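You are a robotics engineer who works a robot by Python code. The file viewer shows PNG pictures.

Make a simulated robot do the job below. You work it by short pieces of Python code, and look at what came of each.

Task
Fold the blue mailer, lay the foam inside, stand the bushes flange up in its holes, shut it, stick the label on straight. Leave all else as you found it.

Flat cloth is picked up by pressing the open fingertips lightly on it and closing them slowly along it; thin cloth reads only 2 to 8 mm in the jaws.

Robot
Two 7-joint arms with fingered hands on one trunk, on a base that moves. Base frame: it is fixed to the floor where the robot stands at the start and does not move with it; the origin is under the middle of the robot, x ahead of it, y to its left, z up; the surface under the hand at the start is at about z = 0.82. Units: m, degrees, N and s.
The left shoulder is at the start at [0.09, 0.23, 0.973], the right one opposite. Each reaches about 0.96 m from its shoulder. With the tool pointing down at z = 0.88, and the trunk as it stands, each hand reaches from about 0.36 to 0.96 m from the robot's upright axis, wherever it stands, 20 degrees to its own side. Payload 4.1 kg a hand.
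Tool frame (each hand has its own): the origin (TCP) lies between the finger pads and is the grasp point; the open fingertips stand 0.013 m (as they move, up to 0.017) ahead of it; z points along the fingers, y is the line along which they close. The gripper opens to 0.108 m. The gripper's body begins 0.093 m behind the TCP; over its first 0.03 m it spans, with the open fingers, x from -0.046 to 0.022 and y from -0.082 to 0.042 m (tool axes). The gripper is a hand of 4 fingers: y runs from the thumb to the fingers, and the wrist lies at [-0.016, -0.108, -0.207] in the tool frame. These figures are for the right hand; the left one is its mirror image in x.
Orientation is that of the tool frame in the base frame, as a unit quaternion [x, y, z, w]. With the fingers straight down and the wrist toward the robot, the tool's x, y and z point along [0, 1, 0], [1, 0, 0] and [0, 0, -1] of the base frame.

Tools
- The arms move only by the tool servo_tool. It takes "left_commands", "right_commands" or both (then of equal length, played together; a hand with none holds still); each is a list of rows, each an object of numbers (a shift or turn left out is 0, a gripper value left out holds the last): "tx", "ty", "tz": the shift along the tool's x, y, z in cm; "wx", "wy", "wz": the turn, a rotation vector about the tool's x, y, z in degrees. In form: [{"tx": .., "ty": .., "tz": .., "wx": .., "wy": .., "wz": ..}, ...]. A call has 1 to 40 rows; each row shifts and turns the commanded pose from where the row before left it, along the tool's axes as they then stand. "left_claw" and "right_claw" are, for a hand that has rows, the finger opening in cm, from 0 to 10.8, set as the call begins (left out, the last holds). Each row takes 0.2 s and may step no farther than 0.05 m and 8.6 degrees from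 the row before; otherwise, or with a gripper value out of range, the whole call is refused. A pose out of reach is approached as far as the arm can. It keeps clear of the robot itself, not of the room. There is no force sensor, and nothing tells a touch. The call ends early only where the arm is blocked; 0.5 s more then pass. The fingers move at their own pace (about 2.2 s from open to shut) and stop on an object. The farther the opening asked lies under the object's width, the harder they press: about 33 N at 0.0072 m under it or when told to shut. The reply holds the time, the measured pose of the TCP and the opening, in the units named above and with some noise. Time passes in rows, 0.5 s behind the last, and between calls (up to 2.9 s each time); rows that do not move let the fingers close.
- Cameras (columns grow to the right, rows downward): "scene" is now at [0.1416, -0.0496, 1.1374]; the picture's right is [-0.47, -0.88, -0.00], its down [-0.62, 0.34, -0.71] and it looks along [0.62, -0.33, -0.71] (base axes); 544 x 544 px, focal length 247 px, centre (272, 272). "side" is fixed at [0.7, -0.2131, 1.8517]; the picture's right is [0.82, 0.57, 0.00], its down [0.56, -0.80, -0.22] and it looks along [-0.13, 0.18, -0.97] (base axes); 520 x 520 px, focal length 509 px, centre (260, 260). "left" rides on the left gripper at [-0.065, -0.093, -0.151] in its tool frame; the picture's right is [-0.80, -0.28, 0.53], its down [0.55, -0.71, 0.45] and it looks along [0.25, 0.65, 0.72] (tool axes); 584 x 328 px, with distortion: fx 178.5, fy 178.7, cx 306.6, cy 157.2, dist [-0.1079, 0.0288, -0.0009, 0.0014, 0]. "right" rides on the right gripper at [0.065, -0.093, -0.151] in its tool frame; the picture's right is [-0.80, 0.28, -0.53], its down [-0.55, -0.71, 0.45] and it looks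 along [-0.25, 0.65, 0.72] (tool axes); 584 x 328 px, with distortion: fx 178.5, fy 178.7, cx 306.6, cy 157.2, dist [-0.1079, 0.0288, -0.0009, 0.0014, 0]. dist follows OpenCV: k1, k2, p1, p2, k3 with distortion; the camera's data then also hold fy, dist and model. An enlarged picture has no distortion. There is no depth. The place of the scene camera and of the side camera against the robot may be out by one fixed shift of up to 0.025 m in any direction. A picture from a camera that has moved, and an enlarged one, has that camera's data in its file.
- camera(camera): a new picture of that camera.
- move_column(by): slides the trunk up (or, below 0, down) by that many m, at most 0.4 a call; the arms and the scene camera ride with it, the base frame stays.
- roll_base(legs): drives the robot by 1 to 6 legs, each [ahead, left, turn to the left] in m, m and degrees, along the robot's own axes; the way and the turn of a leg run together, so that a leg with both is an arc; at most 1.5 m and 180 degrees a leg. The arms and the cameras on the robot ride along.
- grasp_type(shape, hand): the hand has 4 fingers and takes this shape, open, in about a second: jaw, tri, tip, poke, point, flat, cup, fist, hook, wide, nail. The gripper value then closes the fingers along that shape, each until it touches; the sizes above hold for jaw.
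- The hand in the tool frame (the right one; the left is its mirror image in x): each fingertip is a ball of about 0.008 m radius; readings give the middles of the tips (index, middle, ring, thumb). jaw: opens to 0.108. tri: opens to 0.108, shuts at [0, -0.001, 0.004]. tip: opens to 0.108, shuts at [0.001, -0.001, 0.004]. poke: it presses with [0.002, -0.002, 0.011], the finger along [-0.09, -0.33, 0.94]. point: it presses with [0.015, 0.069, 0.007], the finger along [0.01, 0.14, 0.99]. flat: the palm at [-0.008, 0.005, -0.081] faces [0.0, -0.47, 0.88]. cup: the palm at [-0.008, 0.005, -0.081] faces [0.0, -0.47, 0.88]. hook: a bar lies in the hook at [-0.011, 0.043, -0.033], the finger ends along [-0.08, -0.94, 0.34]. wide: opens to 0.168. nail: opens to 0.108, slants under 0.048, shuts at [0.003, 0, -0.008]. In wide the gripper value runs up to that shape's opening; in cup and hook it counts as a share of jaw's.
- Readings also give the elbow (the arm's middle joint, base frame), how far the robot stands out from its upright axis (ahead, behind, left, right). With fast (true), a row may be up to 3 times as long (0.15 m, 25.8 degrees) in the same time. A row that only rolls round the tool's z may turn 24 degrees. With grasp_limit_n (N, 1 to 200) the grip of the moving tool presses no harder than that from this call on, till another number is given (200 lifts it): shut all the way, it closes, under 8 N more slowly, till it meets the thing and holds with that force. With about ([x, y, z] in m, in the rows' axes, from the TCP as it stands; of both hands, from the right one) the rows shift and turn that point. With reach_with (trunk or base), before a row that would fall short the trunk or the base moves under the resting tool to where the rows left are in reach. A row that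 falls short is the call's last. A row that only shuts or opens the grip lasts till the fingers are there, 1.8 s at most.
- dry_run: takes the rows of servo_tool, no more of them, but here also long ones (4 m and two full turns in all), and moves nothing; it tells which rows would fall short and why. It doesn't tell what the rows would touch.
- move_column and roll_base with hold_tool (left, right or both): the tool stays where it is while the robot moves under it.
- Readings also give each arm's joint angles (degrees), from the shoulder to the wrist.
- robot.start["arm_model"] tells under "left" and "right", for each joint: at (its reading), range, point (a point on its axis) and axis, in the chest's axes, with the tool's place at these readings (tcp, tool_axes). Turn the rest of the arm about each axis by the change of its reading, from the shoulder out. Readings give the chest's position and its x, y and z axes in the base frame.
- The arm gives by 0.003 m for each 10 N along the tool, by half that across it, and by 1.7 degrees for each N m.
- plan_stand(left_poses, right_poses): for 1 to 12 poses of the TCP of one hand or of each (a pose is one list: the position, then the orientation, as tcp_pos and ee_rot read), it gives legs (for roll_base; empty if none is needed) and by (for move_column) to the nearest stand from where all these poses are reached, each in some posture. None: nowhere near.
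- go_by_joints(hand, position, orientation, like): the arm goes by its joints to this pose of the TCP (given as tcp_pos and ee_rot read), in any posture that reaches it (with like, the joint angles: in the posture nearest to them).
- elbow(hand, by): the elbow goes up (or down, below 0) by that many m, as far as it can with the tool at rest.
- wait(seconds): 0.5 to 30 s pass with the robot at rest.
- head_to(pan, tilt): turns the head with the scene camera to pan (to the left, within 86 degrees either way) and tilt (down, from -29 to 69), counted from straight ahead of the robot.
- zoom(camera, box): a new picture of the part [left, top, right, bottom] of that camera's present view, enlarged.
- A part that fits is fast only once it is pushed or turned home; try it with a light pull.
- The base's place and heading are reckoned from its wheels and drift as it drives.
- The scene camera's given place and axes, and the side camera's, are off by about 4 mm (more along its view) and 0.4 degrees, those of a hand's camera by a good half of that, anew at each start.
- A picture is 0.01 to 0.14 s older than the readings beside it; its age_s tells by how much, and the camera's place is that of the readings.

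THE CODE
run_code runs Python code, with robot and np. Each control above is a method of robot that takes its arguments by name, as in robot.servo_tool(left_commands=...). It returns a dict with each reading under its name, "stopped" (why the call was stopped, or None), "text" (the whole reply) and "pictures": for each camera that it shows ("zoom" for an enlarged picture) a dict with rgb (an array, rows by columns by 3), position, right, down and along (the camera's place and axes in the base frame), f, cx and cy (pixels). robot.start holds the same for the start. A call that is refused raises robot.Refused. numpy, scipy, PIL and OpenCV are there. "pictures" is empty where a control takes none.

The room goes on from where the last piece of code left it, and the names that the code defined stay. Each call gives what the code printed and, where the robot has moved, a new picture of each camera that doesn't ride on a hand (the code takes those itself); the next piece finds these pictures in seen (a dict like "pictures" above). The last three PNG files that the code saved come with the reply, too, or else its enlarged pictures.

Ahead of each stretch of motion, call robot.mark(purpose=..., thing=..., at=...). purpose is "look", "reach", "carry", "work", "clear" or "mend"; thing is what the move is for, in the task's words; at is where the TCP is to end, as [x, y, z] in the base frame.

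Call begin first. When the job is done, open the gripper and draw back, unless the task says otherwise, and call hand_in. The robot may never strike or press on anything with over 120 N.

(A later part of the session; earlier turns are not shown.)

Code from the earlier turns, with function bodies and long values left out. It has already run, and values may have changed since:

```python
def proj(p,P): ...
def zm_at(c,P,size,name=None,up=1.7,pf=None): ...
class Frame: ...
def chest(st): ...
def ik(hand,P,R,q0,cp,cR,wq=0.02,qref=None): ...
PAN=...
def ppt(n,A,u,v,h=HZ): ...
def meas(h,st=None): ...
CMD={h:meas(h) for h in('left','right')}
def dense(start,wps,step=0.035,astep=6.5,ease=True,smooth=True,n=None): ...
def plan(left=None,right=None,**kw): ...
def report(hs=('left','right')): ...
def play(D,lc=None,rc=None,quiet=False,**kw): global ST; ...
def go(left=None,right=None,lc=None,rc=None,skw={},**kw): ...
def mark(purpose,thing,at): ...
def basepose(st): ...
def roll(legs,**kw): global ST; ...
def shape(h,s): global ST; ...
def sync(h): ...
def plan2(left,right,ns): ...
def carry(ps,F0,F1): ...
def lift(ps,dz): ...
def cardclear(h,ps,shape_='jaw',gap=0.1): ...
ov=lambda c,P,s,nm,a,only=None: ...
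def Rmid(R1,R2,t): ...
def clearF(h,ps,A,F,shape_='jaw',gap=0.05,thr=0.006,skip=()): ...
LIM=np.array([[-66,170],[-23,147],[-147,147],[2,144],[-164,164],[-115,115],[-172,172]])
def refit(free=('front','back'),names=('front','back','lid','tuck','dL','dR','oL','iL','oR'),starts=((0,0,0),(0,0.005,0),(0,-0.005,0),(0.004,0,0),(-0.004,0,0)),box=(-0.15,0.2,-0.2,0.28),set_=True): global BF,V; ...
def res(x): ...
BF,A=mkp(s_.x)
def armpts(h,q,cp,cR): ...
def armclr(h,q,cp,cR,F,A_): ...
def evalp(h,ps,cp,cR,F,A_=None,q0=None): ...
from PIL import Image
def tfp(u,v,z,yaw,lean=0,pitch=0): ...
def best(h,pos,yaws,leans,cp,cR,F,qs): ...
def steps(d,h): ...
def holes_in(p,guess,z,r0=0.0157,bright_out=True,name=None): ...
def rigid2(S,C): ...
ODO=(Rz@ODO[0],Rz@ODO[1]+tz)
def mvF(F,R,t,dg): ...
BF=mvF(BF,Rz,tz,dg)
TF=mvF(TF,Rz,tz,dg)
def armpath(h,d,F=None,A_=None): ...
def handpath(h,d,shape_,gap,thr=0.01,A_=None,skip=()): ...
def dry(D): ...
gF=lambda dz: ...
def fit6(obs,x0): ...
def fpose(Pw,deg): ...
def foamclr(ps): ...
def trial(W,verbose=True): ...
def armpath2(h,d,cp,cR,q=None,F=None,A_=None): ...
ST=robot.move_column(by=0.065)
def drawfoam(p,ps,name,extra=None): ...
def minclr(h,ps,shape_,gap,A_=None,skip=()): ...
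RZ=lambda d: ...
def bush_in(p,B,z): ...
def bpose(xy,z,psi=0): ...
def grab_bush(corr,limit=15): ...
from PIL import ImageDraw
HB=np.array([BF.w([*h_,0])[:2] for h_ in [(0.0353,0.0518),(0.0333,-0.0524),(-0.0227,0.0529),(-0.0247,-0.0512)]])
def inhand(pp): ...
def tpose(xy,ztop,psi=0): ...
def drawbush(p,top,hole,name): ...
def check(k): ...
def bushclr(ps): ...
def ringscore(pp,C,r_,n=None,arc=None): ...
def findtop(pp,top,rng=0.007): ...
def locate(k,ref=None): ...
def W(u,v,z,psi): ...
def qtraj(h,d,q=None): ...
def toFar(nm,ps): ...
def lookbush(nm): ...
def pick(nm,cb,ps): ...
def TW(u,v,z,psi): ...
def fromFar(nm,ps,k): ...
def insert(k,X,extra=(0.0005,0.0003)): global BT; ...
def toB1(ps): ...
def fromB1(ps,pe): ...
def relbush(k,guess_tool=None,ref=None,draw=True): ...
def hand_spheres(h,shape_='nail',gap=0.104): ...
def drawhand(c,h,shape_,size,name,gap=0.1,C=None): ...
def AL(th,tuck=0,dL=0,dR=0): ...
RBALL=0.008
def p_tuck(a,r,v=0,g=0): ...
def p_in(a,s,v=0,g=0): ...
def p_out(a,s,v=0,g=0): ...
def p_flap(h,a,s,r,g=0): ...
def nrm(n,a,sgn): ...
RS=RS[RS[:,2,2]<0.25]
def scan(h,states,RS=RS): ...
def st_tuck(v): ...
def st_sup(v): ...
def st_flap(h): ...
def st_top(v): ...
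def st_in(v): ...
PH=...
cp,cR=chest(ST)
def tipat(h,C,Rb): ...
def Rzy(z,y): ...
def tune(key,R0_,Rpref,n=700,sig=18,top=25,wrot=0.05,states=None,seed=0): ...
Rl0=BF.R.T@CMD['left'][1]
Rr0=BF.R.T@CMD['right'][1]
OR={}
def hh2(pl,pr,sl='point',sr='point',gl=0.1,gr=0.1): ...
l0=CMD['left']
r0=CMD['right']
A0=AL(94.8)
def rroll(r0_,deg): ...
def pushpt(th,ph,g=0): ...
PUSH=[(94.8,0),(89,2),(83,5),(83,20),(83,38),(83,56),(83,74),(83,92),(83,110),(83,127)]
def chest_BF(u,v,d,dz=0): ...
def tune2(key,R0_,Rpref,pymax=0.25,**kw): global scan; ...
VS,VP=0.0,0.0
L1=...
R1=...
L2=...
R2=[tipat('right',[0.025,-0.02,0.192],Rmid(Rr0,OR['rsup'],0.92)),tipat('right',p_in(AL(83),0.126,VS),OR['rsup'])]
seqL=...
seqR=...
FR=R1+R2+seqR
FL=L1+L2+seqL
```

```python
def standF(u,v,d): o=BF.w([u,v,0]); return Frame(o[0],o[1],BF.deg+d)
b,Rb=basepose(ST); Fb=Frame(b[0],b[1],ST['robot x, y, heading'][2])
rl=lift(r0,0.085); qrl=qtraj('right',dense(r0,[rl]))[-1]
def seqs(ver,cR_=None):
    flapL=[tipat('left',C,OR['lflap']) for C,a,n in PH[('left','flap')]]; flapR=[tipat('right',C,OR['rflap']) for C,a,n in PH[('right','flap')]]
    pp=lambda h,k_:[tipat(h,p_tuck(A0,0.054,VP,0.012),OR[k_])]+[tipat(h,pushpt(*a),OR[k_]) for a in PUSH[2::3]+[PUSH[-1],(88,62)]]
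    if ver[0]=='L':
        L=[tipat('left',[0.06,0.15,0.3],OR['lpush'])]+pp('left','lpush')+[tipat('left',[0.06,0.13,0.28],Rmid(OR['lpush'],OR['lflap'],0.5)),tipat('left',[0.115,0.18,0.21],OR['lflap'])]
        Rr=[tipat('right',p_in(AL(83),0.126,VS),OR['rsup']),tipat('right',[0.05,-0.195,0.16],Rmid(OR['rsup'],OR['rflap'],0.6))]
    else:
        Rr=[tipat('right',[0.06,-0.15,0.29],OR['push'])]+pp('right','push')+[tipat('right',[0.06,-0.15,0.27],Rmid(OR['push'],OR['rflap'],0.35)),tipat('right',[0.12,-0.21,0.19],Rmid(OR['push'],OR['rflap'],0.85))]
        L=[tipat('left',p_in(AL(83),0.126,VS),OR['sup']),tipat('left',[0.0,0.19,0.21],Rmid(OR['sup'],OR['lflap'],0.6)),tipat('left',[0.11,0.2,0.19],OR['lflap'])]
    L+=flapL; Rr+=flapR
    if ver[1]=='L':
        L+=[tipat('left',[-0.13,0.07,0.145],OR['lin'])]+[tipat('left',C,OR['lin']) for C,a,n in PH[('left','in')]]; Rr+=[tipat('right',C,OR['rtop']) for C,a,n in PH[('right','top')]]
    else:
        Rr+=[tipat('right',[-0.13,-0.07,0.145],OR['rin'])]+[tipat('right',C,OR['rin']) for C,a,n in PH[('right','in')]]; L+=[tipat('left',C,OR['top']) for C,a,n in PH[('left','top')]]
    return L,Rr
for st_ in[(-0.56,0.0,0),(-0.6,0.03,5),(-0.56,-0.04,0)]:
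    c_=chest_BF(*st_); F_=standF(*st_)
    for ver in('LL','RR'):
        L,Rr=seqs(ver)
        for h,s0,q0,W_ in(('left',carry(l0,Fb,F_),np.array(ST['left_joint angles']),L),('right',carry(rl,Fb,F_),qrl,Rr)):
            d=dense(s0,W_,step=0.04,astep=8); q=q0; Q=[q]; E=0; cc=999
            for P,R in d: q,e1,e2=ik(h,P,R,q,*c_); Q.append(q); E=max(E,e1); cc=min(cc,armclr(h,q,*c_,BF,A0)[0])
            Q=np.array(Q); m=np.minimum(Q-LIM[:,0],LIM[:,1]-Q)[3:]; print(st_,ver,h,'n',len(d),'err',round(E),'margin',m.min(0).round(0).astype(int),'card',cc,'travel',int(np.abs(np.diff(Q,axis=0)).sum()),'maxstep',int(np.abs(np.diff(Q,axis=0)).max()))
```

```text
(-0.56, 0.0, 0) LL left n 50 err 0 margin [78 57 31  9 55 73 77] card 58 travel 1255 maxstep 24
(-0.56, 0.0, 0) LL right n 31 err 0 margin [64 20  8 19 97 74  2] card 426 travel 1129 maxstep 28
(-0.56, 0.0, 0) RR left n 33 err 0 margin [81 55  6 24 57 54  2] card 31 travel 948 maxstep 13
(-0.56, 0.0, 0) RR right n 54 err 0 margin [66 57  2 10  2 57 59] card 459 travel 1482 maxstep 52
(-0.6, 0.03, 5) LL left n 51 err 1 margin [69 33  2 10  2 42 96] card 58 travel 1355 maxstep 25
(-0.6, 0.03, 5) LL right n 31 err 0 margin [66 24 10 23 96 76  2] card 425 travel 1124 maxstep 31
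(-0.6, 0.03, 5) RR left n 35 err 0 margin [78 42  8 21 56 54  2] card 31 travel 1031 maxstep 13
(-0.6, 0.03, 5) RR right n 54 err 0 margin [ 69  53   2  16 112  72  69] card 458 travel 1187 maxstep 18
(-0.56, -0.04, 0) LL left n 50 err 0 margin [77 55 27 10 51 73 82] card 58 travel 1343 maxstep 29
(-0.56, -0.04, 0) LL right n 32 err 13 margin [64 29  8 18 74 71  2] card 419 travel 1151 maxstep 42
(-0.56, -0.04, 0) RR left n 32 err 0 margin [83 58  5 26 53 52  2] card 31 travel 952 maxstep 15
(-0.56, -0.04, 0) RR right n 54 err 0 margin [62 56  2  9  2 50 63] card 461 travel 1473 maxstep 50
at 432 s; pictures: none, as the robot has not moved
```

```python
for st_ in[(-0.58,0.0,0,-0.1),(-0.6,0.0,0,-0.18)]:
    c_=chest_BF(*st_); F_=standF(*st_[:3])
    for ver in('LL','RR'):
        L,Rr=seqs(ver)
        for h,s0,q0,W_ in(('left',lift(carry(l0,Fb,F_),st_[3]),np.array(ST['left_joint angles']),L),('right',lift(carry(rl,Fb,F_),st_[3]),qrl,Rr)):
            d=dense(s0,W_,step=0.04,astep=8); q=q0; Q=[q]; E=0; cc=999
            for P,R in d: q,e1,e2=ik(h,P,R,q,*c_); Q.append(q); E=max(E,e1); cc=min(cc,armclr(h,q,*c_,BF,A0)[0])
            Q=np.array(Q); m=np.minimum(Q-LIM[:,0],LIM[:,1]-Q)[3:]; print(st_,ver,h,'n',len(d),'err',round(E),'margin',m.min(0).round(0).astype(int),'card',cc,'travel',int(np.abs(np.diff(Q,axis=0)).sum()),'maxstep',int(np.abs(np.diff(Q,axis=0)).max()))
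c_=chest_BF(-0.57,0,0); F_=standF(-0.57,0,0); L,Rr=seqs('LL')
for h,s0,q0,W_ in(('left',carry(l0,Fb,F_),np.array(ST['left_joint angles']),L),('right',carry(rl,Fb,F_),qrl,Rr)):
    d=dense(s0,W_,step=0.04,astep=8); q=q0; Q=[q]
    for P,R in d: q,e1,e2=ik(h,P,R,q,*c_); Q.append(q)
    print(np.array(Q)[::3].round(0).astype(int))
```

```text
(-0.58, 0.0, 0, -0.1) LL left n 50 err 0 margin [79 53 44  4 53 57 80] card 59 travel 1191 maxstep 26
(-0.58, 0.0, 0, -0.1) LL right n 32 err 0 margin [ 68  31   5  13 105  73   2] card 429 travel 994 maxstep 21
(-0.58, 0.0, 0, -0.1) RR left n 33 err 0 margin [70 63  4 18 62 64 20] card 31 travel 965 maxstep 14
(-0.58, 0.0, 0, -0.1) RR right n 56 err 4 margin [54 51  2  2  2 52 61] card 457 travel 1530 maxstep 30
(-0.6, 0.0, 0, -0.18) LL left n 52 err 0 margin [71 49 27  2 45 49 78] card 58 travel 1264 maxstep 28
(-0.6, 0.0, 0, -0.18) LL right n 33 err 0 margin [ 57  44   3  10 111  73   2] card 429 travel 911 maxstep 19
(-0.6, 0.0, 0, -0.18) RR left n 33 err 0 margin [55 60  2 13 68 62  4] card 32 travel 1065 maxstep 31
(-0.6, 0.0, 0, -0.18) RR right n 57 err 18 margin [46 48  2  2  2 51 78] card 461 travel 1520 maxstep 31
[[  18   86  -83  140  -33  -49   96]
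 [  50   90  -93  135    8  -28   64]
 [  91   76 -116  121   75  -21    5]
 [  90   60 -101  102  110  -42  -36]
 [  90   40  -99   85  110  -42  -31]
 [  93   45 -107  105   94  -33   -9]
 [  91   44 -106  103   94  -33   -9]
 [  90   56 -107  109   98  -30    5]
 [  89   63 -109  109  102  -28   19]
 [  87   61 -113  104  103  -21   37]
 [  75   58 -113  102   75  -15   70]
 [  57   61  -98  116   41  -29   93]
 [  46   59  -95  116   20  -32   92]
 [  42   59  -95  120    0  -38   84]
 [  40   60  -98  122  -18  -41   75]
 [  38   60 -100  121  -37  -40   66]
 [  43   52 -101  115  -37  -40   59]]
[[  31   88 -112  128  -52  -39  100]
 [  37   69 -103  125  -39  -40  107]
 [  30   52  -82  106  -51  -27  130]
 [   2   17  -33   85  -60   11  116]
 [  -1   -3  -16   72  -45   31   99]
 [   1   23  -25   79  -45   26  126]
 [   9   43  -35   78  -46   31  147]
 [  19   52  -50   83  -54   29  169]
 [  12   48  -54   85  -53   21  161]
 [  67   54 -119  102  -35  -10  170]
 [  82   40 -138  104  -25  -20  169]]
at 432 s; pictures: none, as the robot has not moved
```

```python
def twist(F0,F1):
    d=F0.l(F1.o)[:2]; th=np.radians(F1.deg-F0.deg)
    Vm=np.eye(2) if abs(th)<1e-6 else np.array([[np.sin(th)/th,-(1-np.cos(th))/th],[(1-np.cos(th))/th,np.sin(th)/th]]); al=np.linalg.solve(Vm,d); return [float(al[0]),float(al[1]),float(np.degrees(th))]
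def alongleg(F0,leg,t):
    th=np.radians(leg[2])*t+1e-9; Vm=np.array([[np.sin(th)/th,-(1-np.cos(th))/th],[(1-np.cos(th))/th,np.sin(th)/th]]); d=Vm@np.array(leg[:2])*t; o=F0.w([*d,0]); return Frame(o[0],o[1],F0.deg+np.degrees(th))
F_=standF(-0.57,0,0); leg=twist(Fb,F_); print(leg)
print([cardclear('left',carry(l0,Fb,alongleg(Fb,leg,t)),'point') for t in np.linspace(0,1,8)])
print([clearF('right',carry(rl,Fb,alongleg(Fb,leg,t)),A0,BF,'point',0.1,0.03) for t in np.linspace(0,1,8)])
mark('clear','bush',rl[0]); go(right=[rl],step=0.03); shape('right','point')
_=zm_at('side',BF.w([0.005,0,0.03]),0.3,'a_side.png'); _=zm_at('scene',BF.w([0.005,0,0.03]),0.26,'a_scene.png')
```

```text
[-0.14412952309957927, -0.053786337541638744, -31.598240868233734]
[83, 74, 68, 65, 64, 69, 91, 118]
[[], [], [], [], [], [], [], []]
t 433.9 rows 4
right BF [-0.0261 -0.0476  0.1306] err mm [ 2.2 -1.2 -3.5] deg [0.3 0.  0.1] gap 0.051 tri q [30.7, 88.0, -111.8, 128.1, -51.4, -39.2, 99.3] elbow [ 0.   -0.35  0.58]
None point 0.0001 [[0.0144, 0.0717, -0.0026], [-0.0118, -0.0086, -0.0552], [-0.0264, -0.0113, -0.0639], [0.0112, 0.0354, -0.029]]
at 435 s; pictures: scene, side, a_side.png, a_scene.png
```

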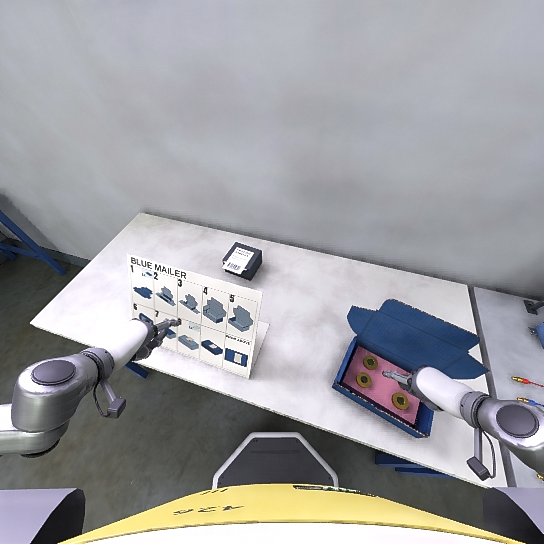

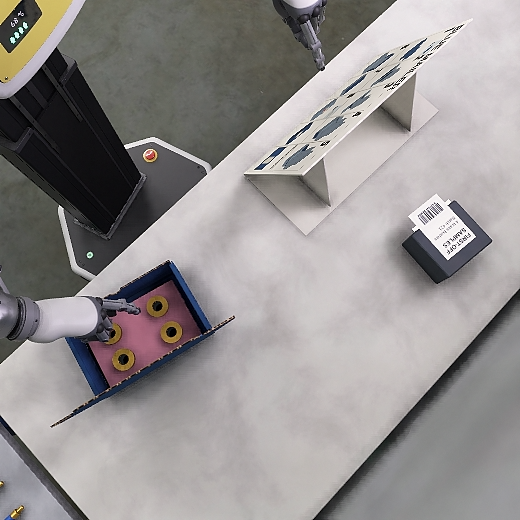

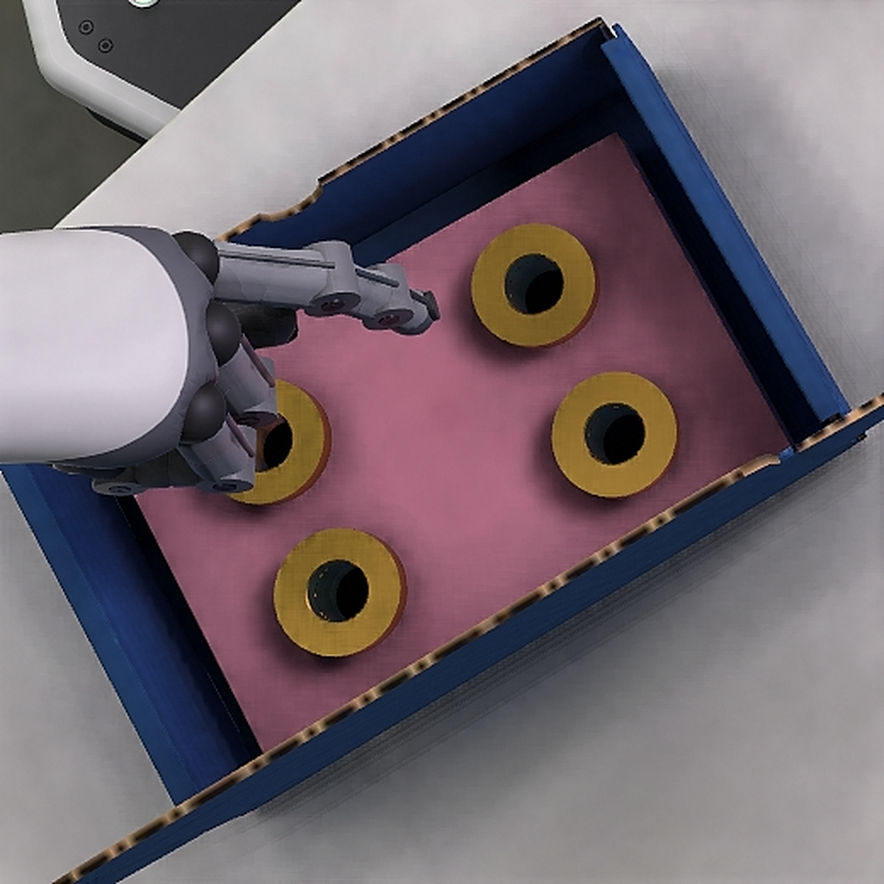

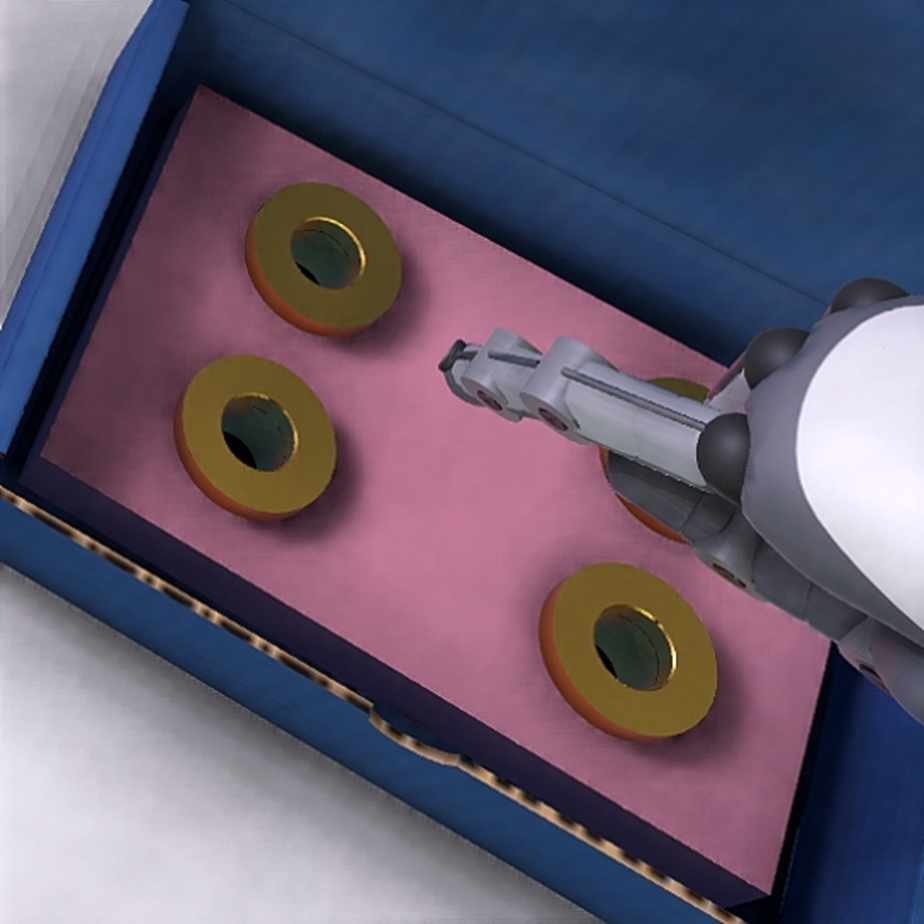

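```python
LC0=np.array([0.833,0.2396-0.0035,0.895])
PL_scene=zm_at('scene',LC0-[0,0,0.02],0.22,'a_lsc.png'); PL_side=zm_at('side',LC0,0.22,'a_lside.png'); ODO_lab=ODO
mark('reach','lid of the blue mailer',carry(CMD['right'],Fb,F_)[0])
_=roll([leg])
b,Rb=basepose(ST); Fb=Frame(b[0],b[1],ST['robot x, y, heading'][2]); print(BF.l(Fb.o),Fb.deg-BF.deg); report()
```

```text
None [-0.0602, -0.0391, -23.1]
[-0.5693 -0.0017  0.    ] 0.7982408682337336
left BF [-0.2039  0.2929  0.2151] err mm [-4.3  1.1 -1. ] deg [-0.   0.2 -0.1] gap 0.1036 point q [17.4, 85.9, -83.2, 139.5, -33.0, -48.6, 96.1] elbow [-0.45  0.62  0.56]
right BF [-0.2804 -0.3351  0.132 ] err mm [-1.4 -1.6 -2.1] deg [ 0.2  0.1 -0.1] gap 0.0001 point q [30.7, 88.0, -111.7, 128.1, -51.4, -39.2, 99.3] elbow [-0.41 -0.61  0.58]
at 438 s; pictures: scene, side, a_lsc.png, a_lside.png
```

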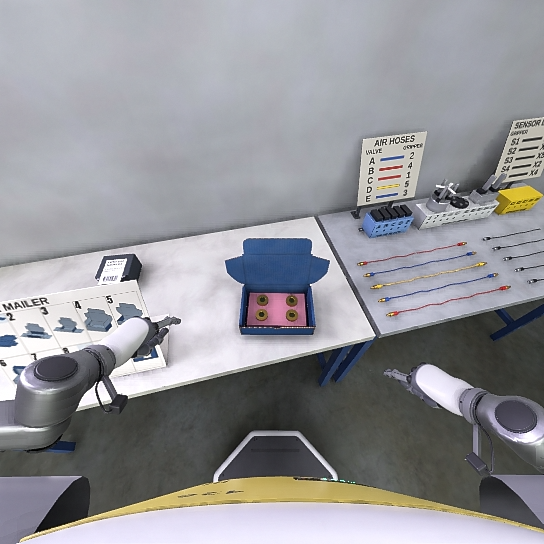

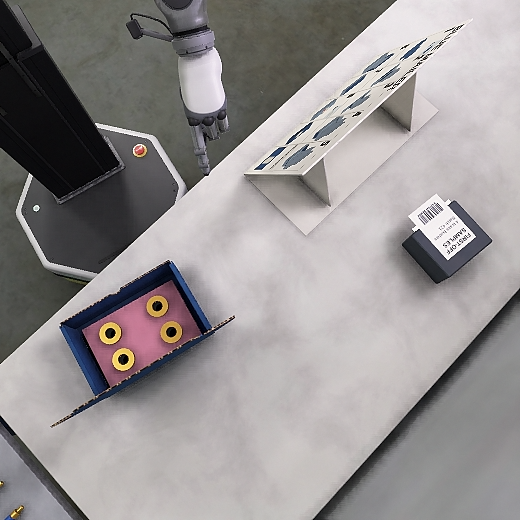

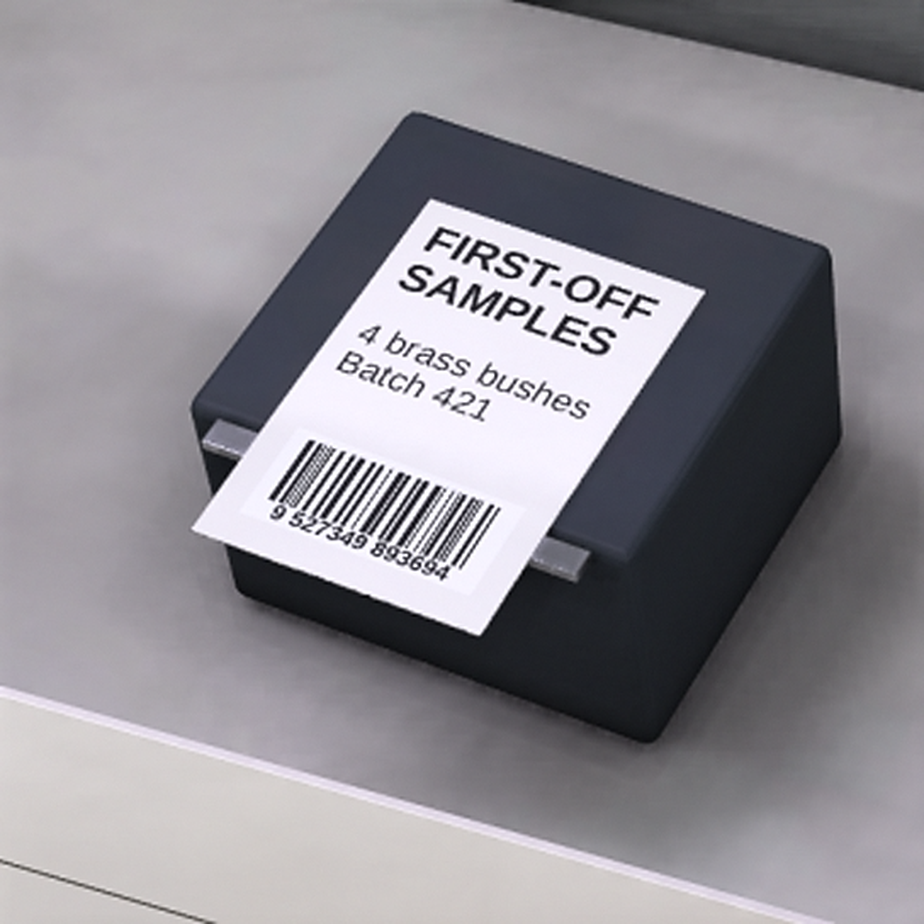

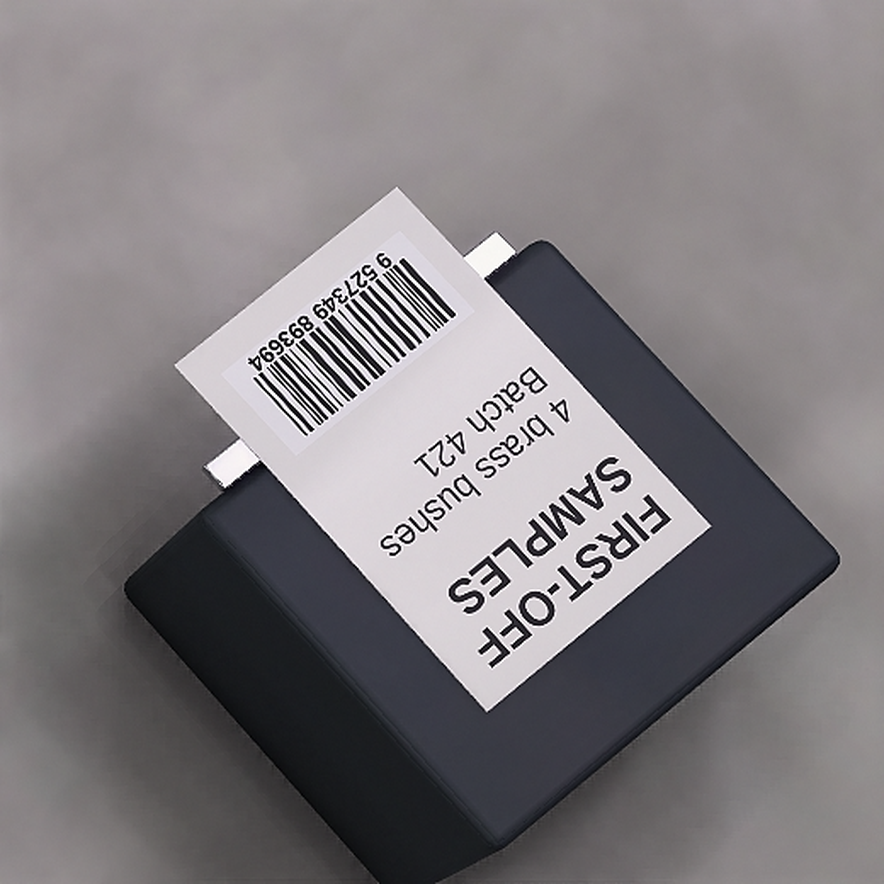

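```python
def bushtops(c):
    pp=zm_at(c,BF.w([0.005,0,0.04]),0.2); return np.array([findtop(pp,np.array([*h_,0.82+0.0427]),0.009)[1][:2] for h_ in HB])
def fixodo(Sx,Cx):
    global ODO,BF,TF,HB
    Rz,tz,dg=rigid2(Sx,Cx); print('drift',round(dg,2),((Cx-Sx).mean(0)*1000).round(1),'res',((Sx@Rz[:2,:2].T+tz[:2]-Cx)*1000).round(1).tolist())
    ODO=(Rz@ODO[0],Rz@ODO[1]+tz); BF=mvF(BF,Rz,tz,dg); TF=mvF(TF,Rz,tz,dg); HB=HB@Rz[:2,:2].T+tz[:2]; return Rz,tz
Sx=bushtops('side'); Cx=bushtops('scene'); print((Sx-HB).round(4)); _=fixodo(Sx,Cx)
_=refit(free=('front','lid'),starts=((0,0,0),(0.002,0,0),(-0.002,0,0),(0,0.002,0))); print(A)
ov('scene',[0,0,0.12],0.4,'a_sc.png',A); ov('side',[0,0,0.08],0.42,'a_box.png',A)
sync('left'); sync('right'); cp,cR=chest(ST); A0=AL(180-A['back']-A['lid']); print(180-A['back']-A['lid'])
L,Rr=seqs('LL'); print(dry({'left':[tipat('left',[-0.06,0.23,0.28],Rmid(BF.R.T@CMD['left'][1],OR['lpush'],0.5))]+L})); print(dry({'right':Rr}))
```

```text
[[ 0.0006 -0.0003]
 [ 0.      0.0001]
 [ 0.0002  0.    ]
 [ 0.     -0.0003]]
drift 0.32 [-0.1  1.8] res [[-0.1, 0.1], [-0.2, -0.1], [0.1, 0.3], [0.1, -0.2]]
pose [ 0.4608 -0.2659] -23.44 vs BF [-0.0002  0.0004] mad 0.46 {'front': ((85.6), 155), 'lid': ((-2.2), 1)} [(280, [-0.2, 0.4]), (280, [-0.2, 0.4]), (275, [-0.2, 0.3]), (249, [-0.2, 0.2])]
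{'front': 85.58195865784353, 'eBL': 90, 'eBR': 90, 'back': 87.5, 'lid': -2.1591219317446844, 'dL': 0, 'eFL': 90, 'eFR': 90, 'oR': 90, 'sR': 85, 'iR': 94, 'oL': 90, 'sL': 85, 'iL': 94}
94.65912193174468
every row is in reach
every row is in reach
at 438 s; pictures: scene, side, a_sc.png, a_box.png
```

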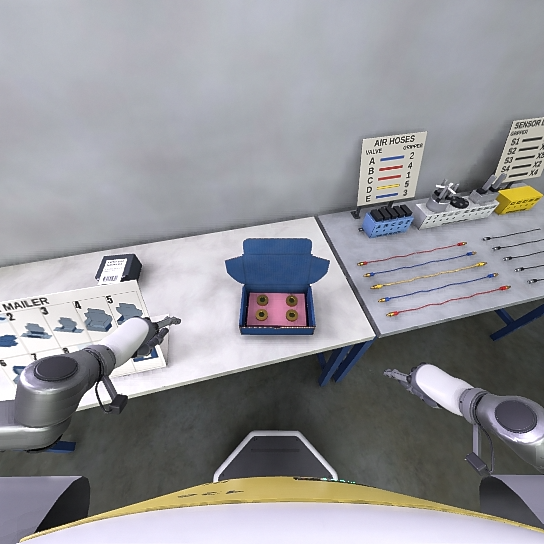

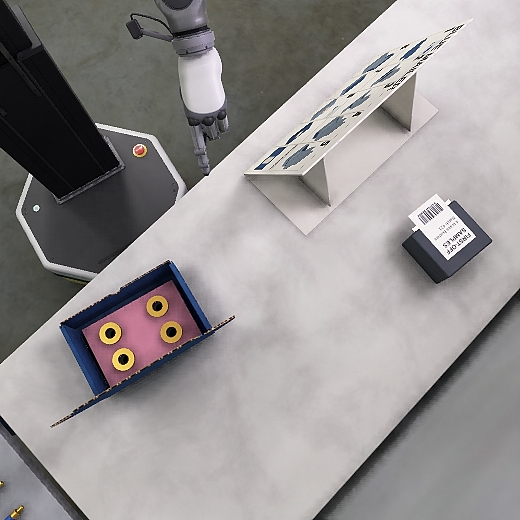

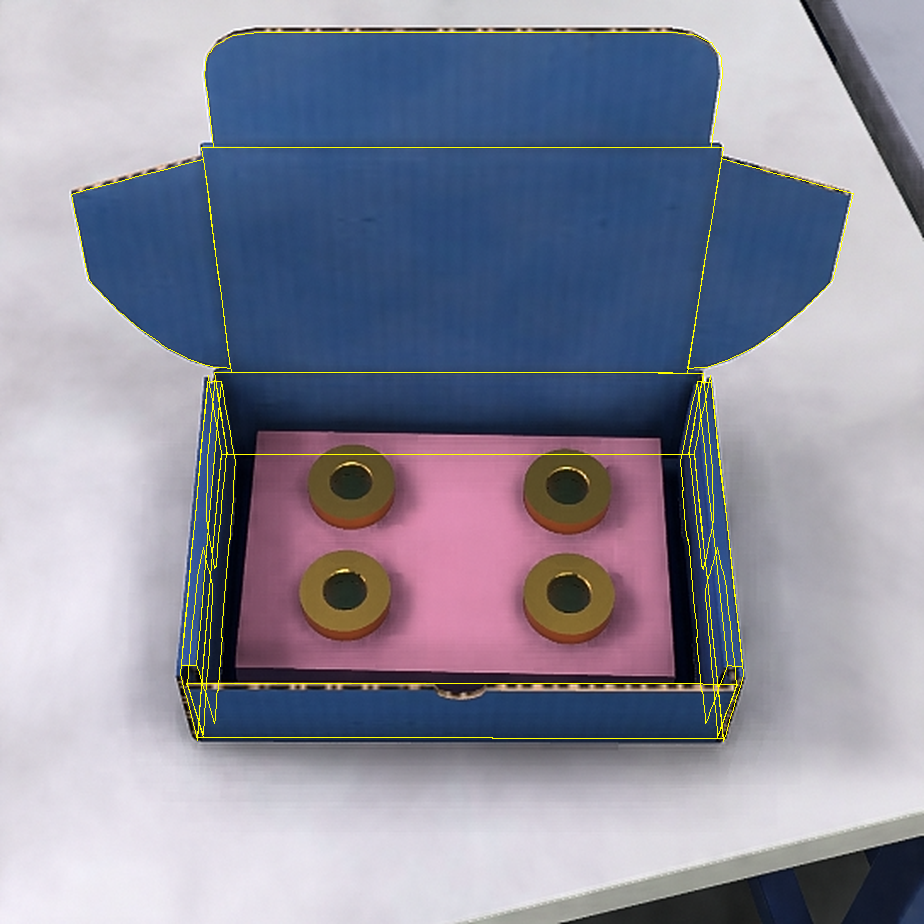

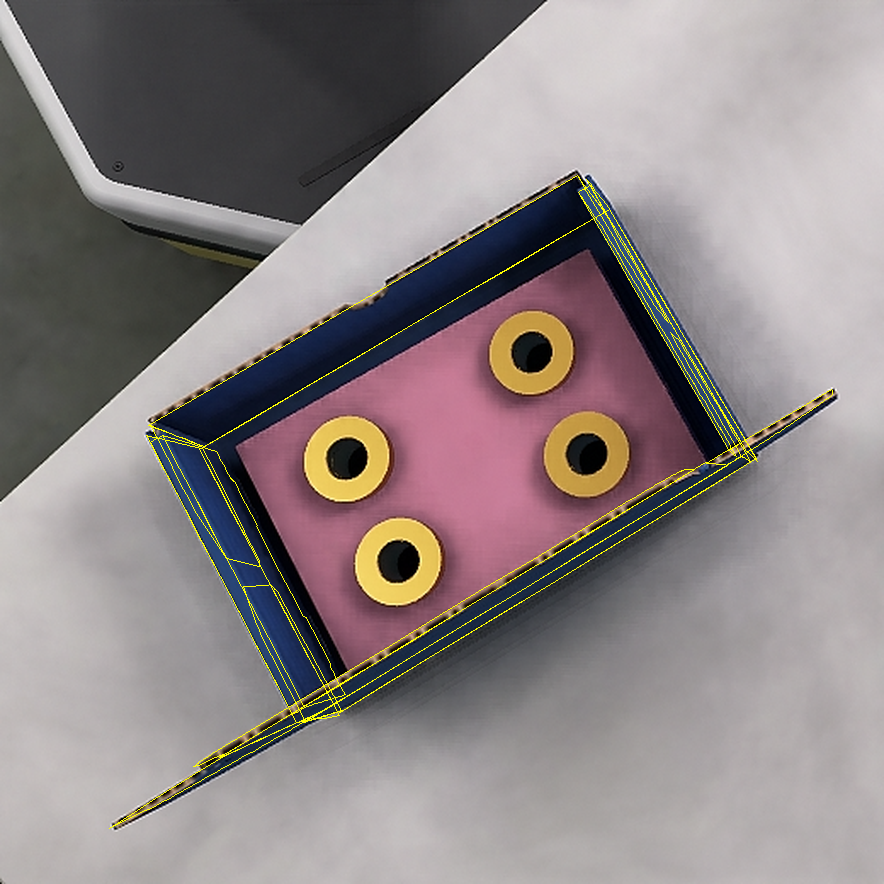

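```python
print(ST['left_fingertips'],ST['right_fingertips'])
TH0=94.7
def pushpt(th,ph,g=0): return p_tuck(AL(th,ph),rroll(0.054,ph+TH0-th),VP,g)
Rl0=BF.R.T@CMD['left'][1]; Rr0=BF.R.T@CMD['right'][1]
Lw=[tipat('left',[-0.04,0.205,0.28],Rmid(Rl0,OR['lpush'],0.45)),tipat('left',[0.07,0.125,0.312],Rmid(Rl0,OR['lpush'],0.9)),tipat('left',[0.122,0.05,0.295],OR['lpush']),tipat('left',p_tuck(A0,0.054,VP,0.012),OR['lpush'])]
Rw=[tipat('right',[-0.11,-0.15,0.18],Rmid(Rr0,OR['rsup'],0.6)),tipat('right',[0.0,-0.04,0.195],OR['rsup']),tipat('right',p_in(AL(83),0.126,VS),OR['rsup'])]
D=plan(left=Lw,right=Rw)
for h in D: print(h,armpath(h,D[h],A_=A0),handpath(h,D[h],'point',0.1,0.0115,A0))
print(min(hh2(a,b) for a,b in zip(D['left'],D['right'])),dry(D))
```

```text
[[-0.0156, 0.0671, 0.0005], [0.011, -0.0084, -0.062], [0.0263, -0.0093, -0.067], [-0.0103, 0.0338, -0.0298]] [[0.0144, 0.068, 0.0002], [-0.0109, -0.0084, -0.0606], [-0.0272, -0.0102, -0.0677], [0.0108, 0.0348, -0.0287]]
left {'card': 148, 'lid': 128, 'margin': (4, 4), 'err': np.float64(0.0), 'q': [89.0, 38.0, -97.0, 83.0, 109.0, -44.0, -30.0], 'steps': (np.float64(0.0319), np.float64(5.6)), 'n': 17} ([(16, [('index', 'tuck', 11)])], 99)
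right {'card': 413, 'lid': 161, 'margin': (2, 7), 'err': np.float64(15.4), 'q': [8.0, 22.0, -42.0, 86.0, -90.0, -10.0, 170.0], 'steps': (np.float64(0.0349), np.float64(6.4)), 'n': 17} ([], 371)
83 every row is in reach
at 438 s; pictures: scene, side
```

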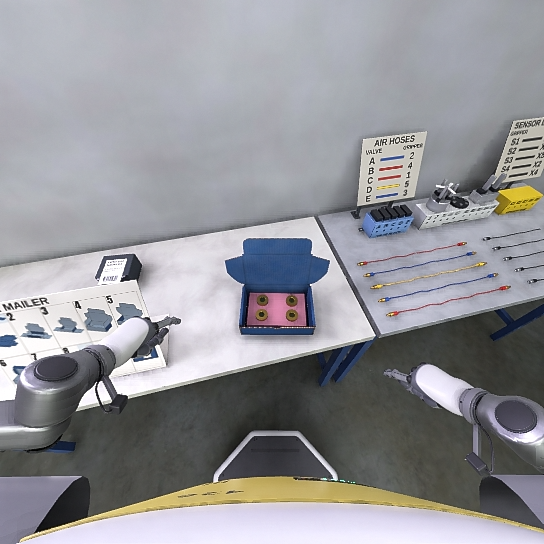

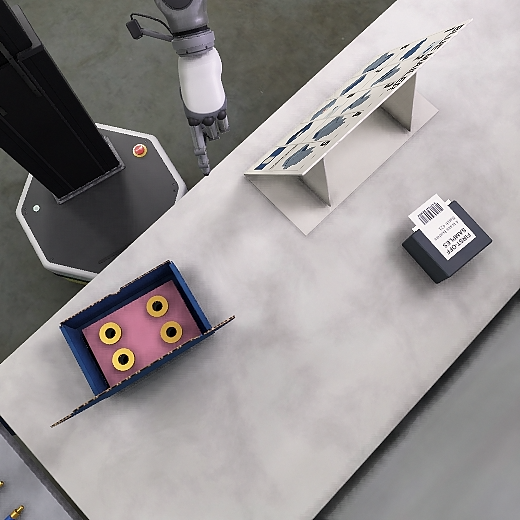

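```python
TIP={'left':np.array([-0.0153,0.0675,0.0003]),'right':np.array([0.0147,0.068,0.0002])}
best_=[]
for f1 in(0.35,0.5,0.65,0.8):
    for z1 in(0.15,0.19,0.23):
        for v1 in(-0.15,-0.2):
            Rw=[tipat('right',[-0.11,v1,z1],Rmid(Rr0,OR['rsup'],f1)),tipat('right',[0.0,-0.04,0.195],Rmid(Rr0,OR['rsup'],min(1,f1+0.45))),tipat('right',p_in(AL(83),0.126,VS),OR['rsup'])]
            d=dense(CMD['right'],Rw,n=17); Q=qtraj('right',d); m=np.minimum(Q-LIM[:,0],LIM[:,1]-Q).min(); best_.append((round(m),int(np.abs(np.diff(Q,axis=0)).max()),f1,z1,v1,Q[-1].round(0).astype(int).tolist()))
for b_ in sorted(best_,reverse=True)[:10]: print(b_)
```

```text
(2, 31, 0.8, 0.23, -0.2, [8, 22, -42, 86, -90, -10, 170])
(2, 27, 0.65, 0.23, -0.2, [8, 22, -42, 86, -90, -10, 170])
(2, 27, 0.5, 0.23, -0.15, [8, 22, -42, 86, -90, -10, 170])
(2, 25, 0.8, 0.19, -0.2, [8, 22, -42, 86, -90, -10, 170])
(2, 22, 0.5, 0.23, -0.2, [8, 22, -42, 86, -90, -10, 170])
(2, 22, 0.35, 0.23, -0.2, [8, 22, -42, 86, -90, -10, 170])
(2, 20, 0.8, 0.23, -0.15, [8, 22, -42, 86, -90, -10, 170])
(2, 20, 0.8, 0.15, -0.2, [8, 22, -42, 86, -90, -10, 170])
(2, 20, 0.65, 0.19, -0.2, [8, 22, -42, 86, -90, -10, 170])
(2, 19, 0.65, 0.15, -0.2, [8, 22, -42, 86, -90, -10, 170])
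at 438 s; pictures: none, as the robot has not moved
```

```python
Lw=[tipat('left',[-0.04,0.205,0.28],Rmid(Rl0,OR['lpush'],0.45)),tipat('left',[0.07,0.125,0.312],Rmid(Rl0,OR['lpush'],0.9)),tipat('left',[0.122,0.05,0.295],OR['lpush']),tipat('left',p_tuck(A0,0.054,VP,0.014),OR['lpush'])]
Rw=[tipat('right',[-0.12,-0.16,0.18],Rmid(Rr0,OR['rsup'],0.7)),tipat('right',[-0.01,-0.045,0.195],OR['rsup']),tipat('right',p_in(AL(83),0.126,VS),OR['rsup'])]
D=plan(left=Lw,right=Rw); t=dry(D); print(t)
def tipsBF():
    out={}
    for h in('left','right'):
        P,R=meas(h); out[h]=BF.l(P+R@np.array(ST[h+'_fingertips'][0]))
    return out
def look2(a,C=(0.02,0,0.15),size=0.42,cams=('scene','side')):
    for c in cams:
        pp=zm_at(c,BF.w(C),size); im=Image.fromarray(pp['rgb']).resize((int(pp['rgb'].shape[1]*1.7),int(pp['rgb'].shape[0]*1.7)),Image.LANCZOS); dr=ImageDraw.Draw(im)
        for n in('lid','tuck','dL','dR','front'):
            X=BF.w(np.array([ppt(n,a,*uv) for uv in PAN[n][3]+[PAN[n][3][0]]])); dr.line([tuple(x) for x in proj(pp,X)*1.7],fill=(255,255,0))
        for h,T in tipsBF().items():
            X=BF.w(T); uv=proj(pp,X)[0]*1.7; r_=0.008*pp['f']/((X-pp['position'])@pp['along'])*1.7; dr.ellipse([uv[0]-r_,uv[1]-r_,uv[0]+r_,uv[1]+r_],outline=(0,255,0))
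        im.save('a_%s.png'%c)
if t.startswith('every'):
    mark('reach','tuck flap of the blue mailer',Lw[-1][0]); play(D); print(tipsBF(),p_tuck(A0,0.054,VP,0.014),p_in(AL(83),0.126,VS)); look2(A0,cams=('scene','side','right'))
```

```text
every row is in reach
t 444.0 rows 19
left BF [0.1288 0.0687 0.2873] err mm [ 1.1  1.5 -0.5] deg [ 0.  -0.1 -0.4] gap 0.1036 point q [92.6, 37.4, -102.1, 83.5, 113.2, -40.6, -31.1] elbow [-0.11  0.33  0.67]
right BF [0.0043 0.0111 0.1497] err mm [ 0.4  1.6 -1.2] deg [0.3 0.2 0.1] gap 0.0001 point q [2.9, 13.5, -39.2, 86.5, 19.0, 16.1, 52.6] elbow [-0.45 -0.3   0.23]
{'left': array([0.1221, 0.0019, 0.2719]), 'right': array([0.0571, 0.0018, 0.1939])} [0.1209 0.     0.2726] [0.0564 0.     0.1955]
at 444 s; pictures: scene, side, a_scene.png, a_side.png, a_right.png
```

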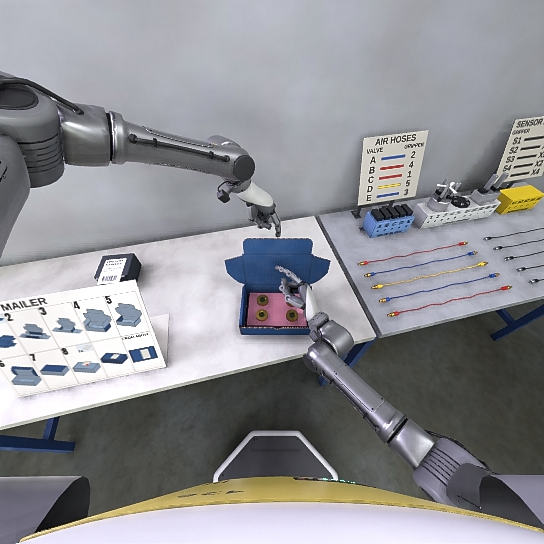

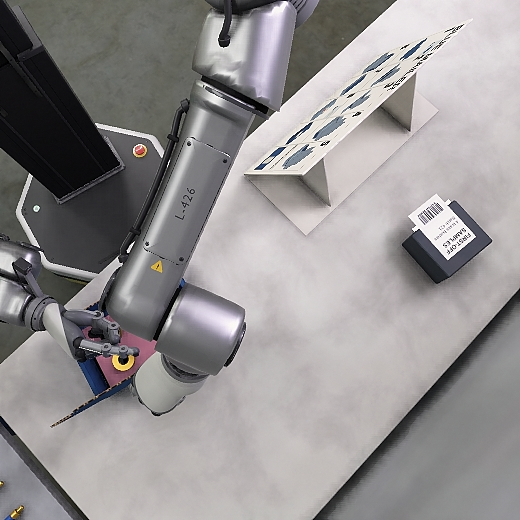

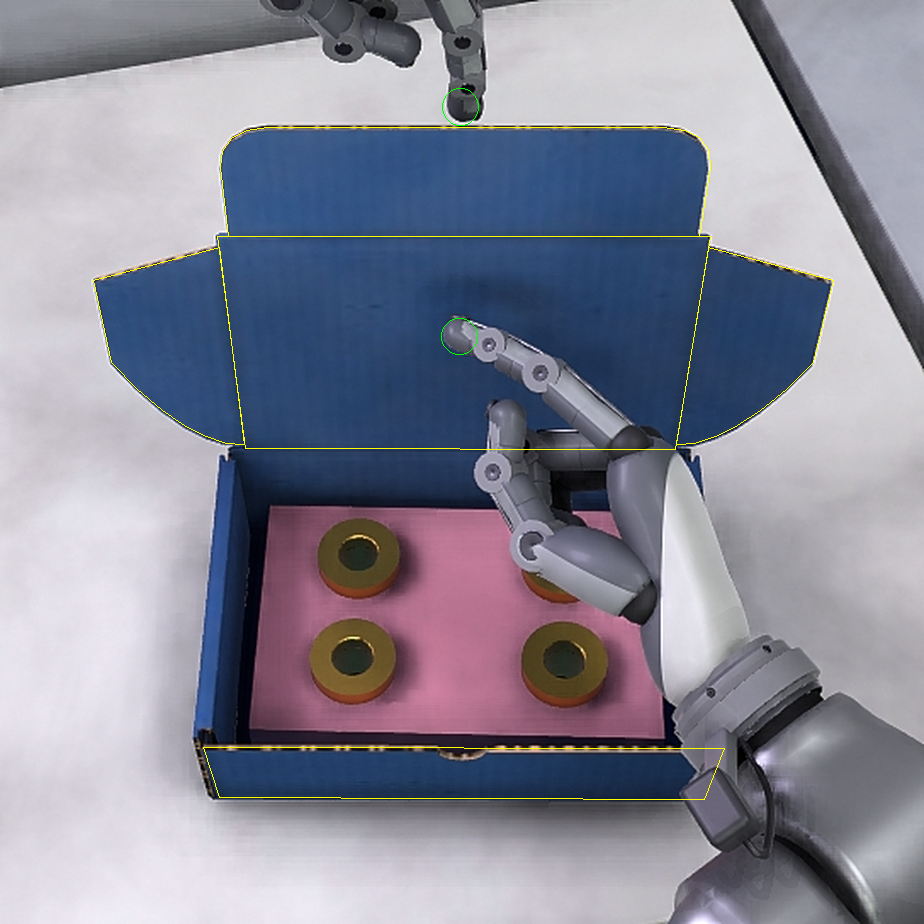

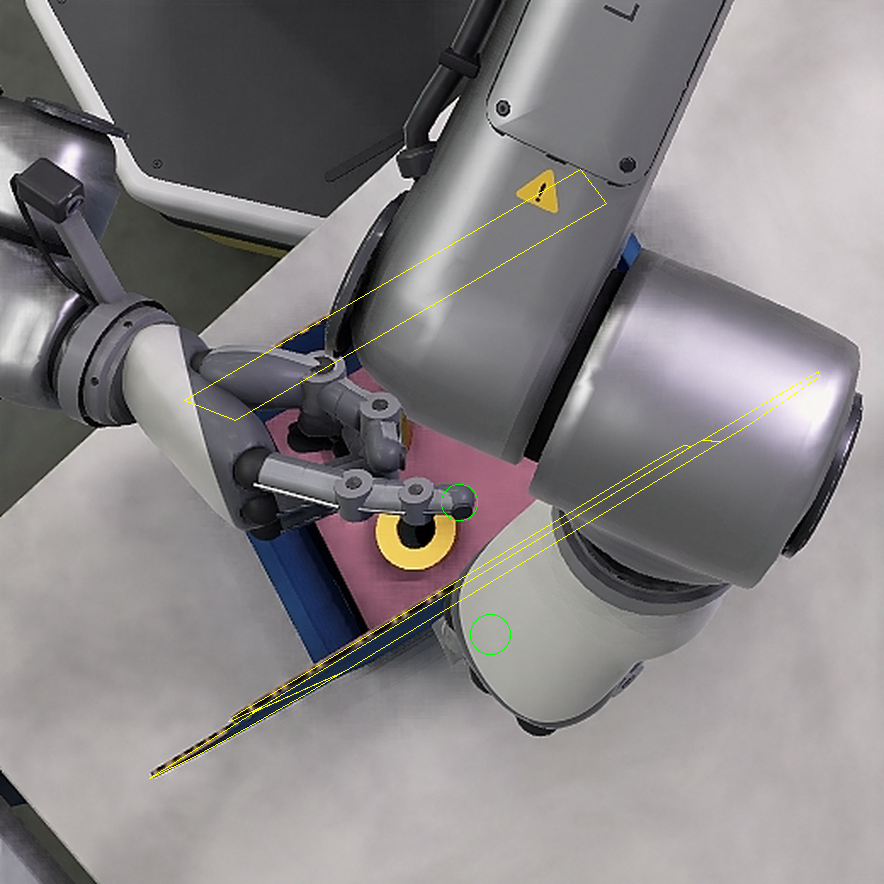

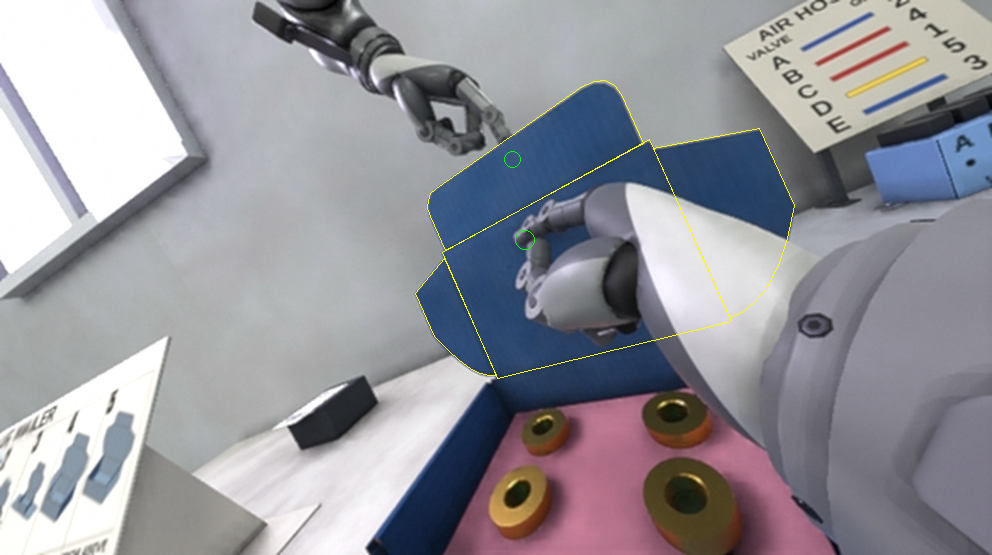

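```python
W1=[(TH0,0),(89,2),(83,5),(83,18),(83,32),(83,46),(83,60),(83,72)]
Lw=[tipat('left',pushpt(*a),OR['lpush']) for a in W1]
D=plan2(Lw,None,[1,2,2,1,1,1,1,1]); print(steps(D['left'],'left'))
mark('work','tuck flap of the blue mailer',tipat('left',pushpt(83,127),OR['lpush'])[0]); play(D); report(['right']); print(tipsBF(),pushpt(83,72),p_in(AL(83),0.126,VS)); look2(AL(83,72),cams=('scene','right','left'))
```

```text
(np.float64(0.0139), np.float64(0.0))
t 446.4 rows 10
left BF [0.0332 0.0676 0.2563] err mm [4.4 0.4 2.4] deg [-0.5 -0.2 -0.8] gap 0.0002 point q [97.8, 41.2, -117.7, 106.3, 92.4, -22.0, -4.3] elbow [-0.12  0.36  0.7 ]
right BF [0.002  0.011  0.1515] err mm [-1.9  1.5  0.6] deg [ 0.   0.1 -0.4] gap 0.1037 point q [2.8, 13.2, -39.4, 85.2, 18.9, 17.6, 52.0] elbow [-0.45 -0.3   0.23]
{'left': array([ 0.0283, -0.0026,  0.2422]), 'right': array([0.0517, 0.0031, 0.1951])} [0.022  0.     0.2387] [0.0564 0.     0.1955]
at 446 s; pictures: scene, side, a_scene.png, a_right.png, a_left.png
```

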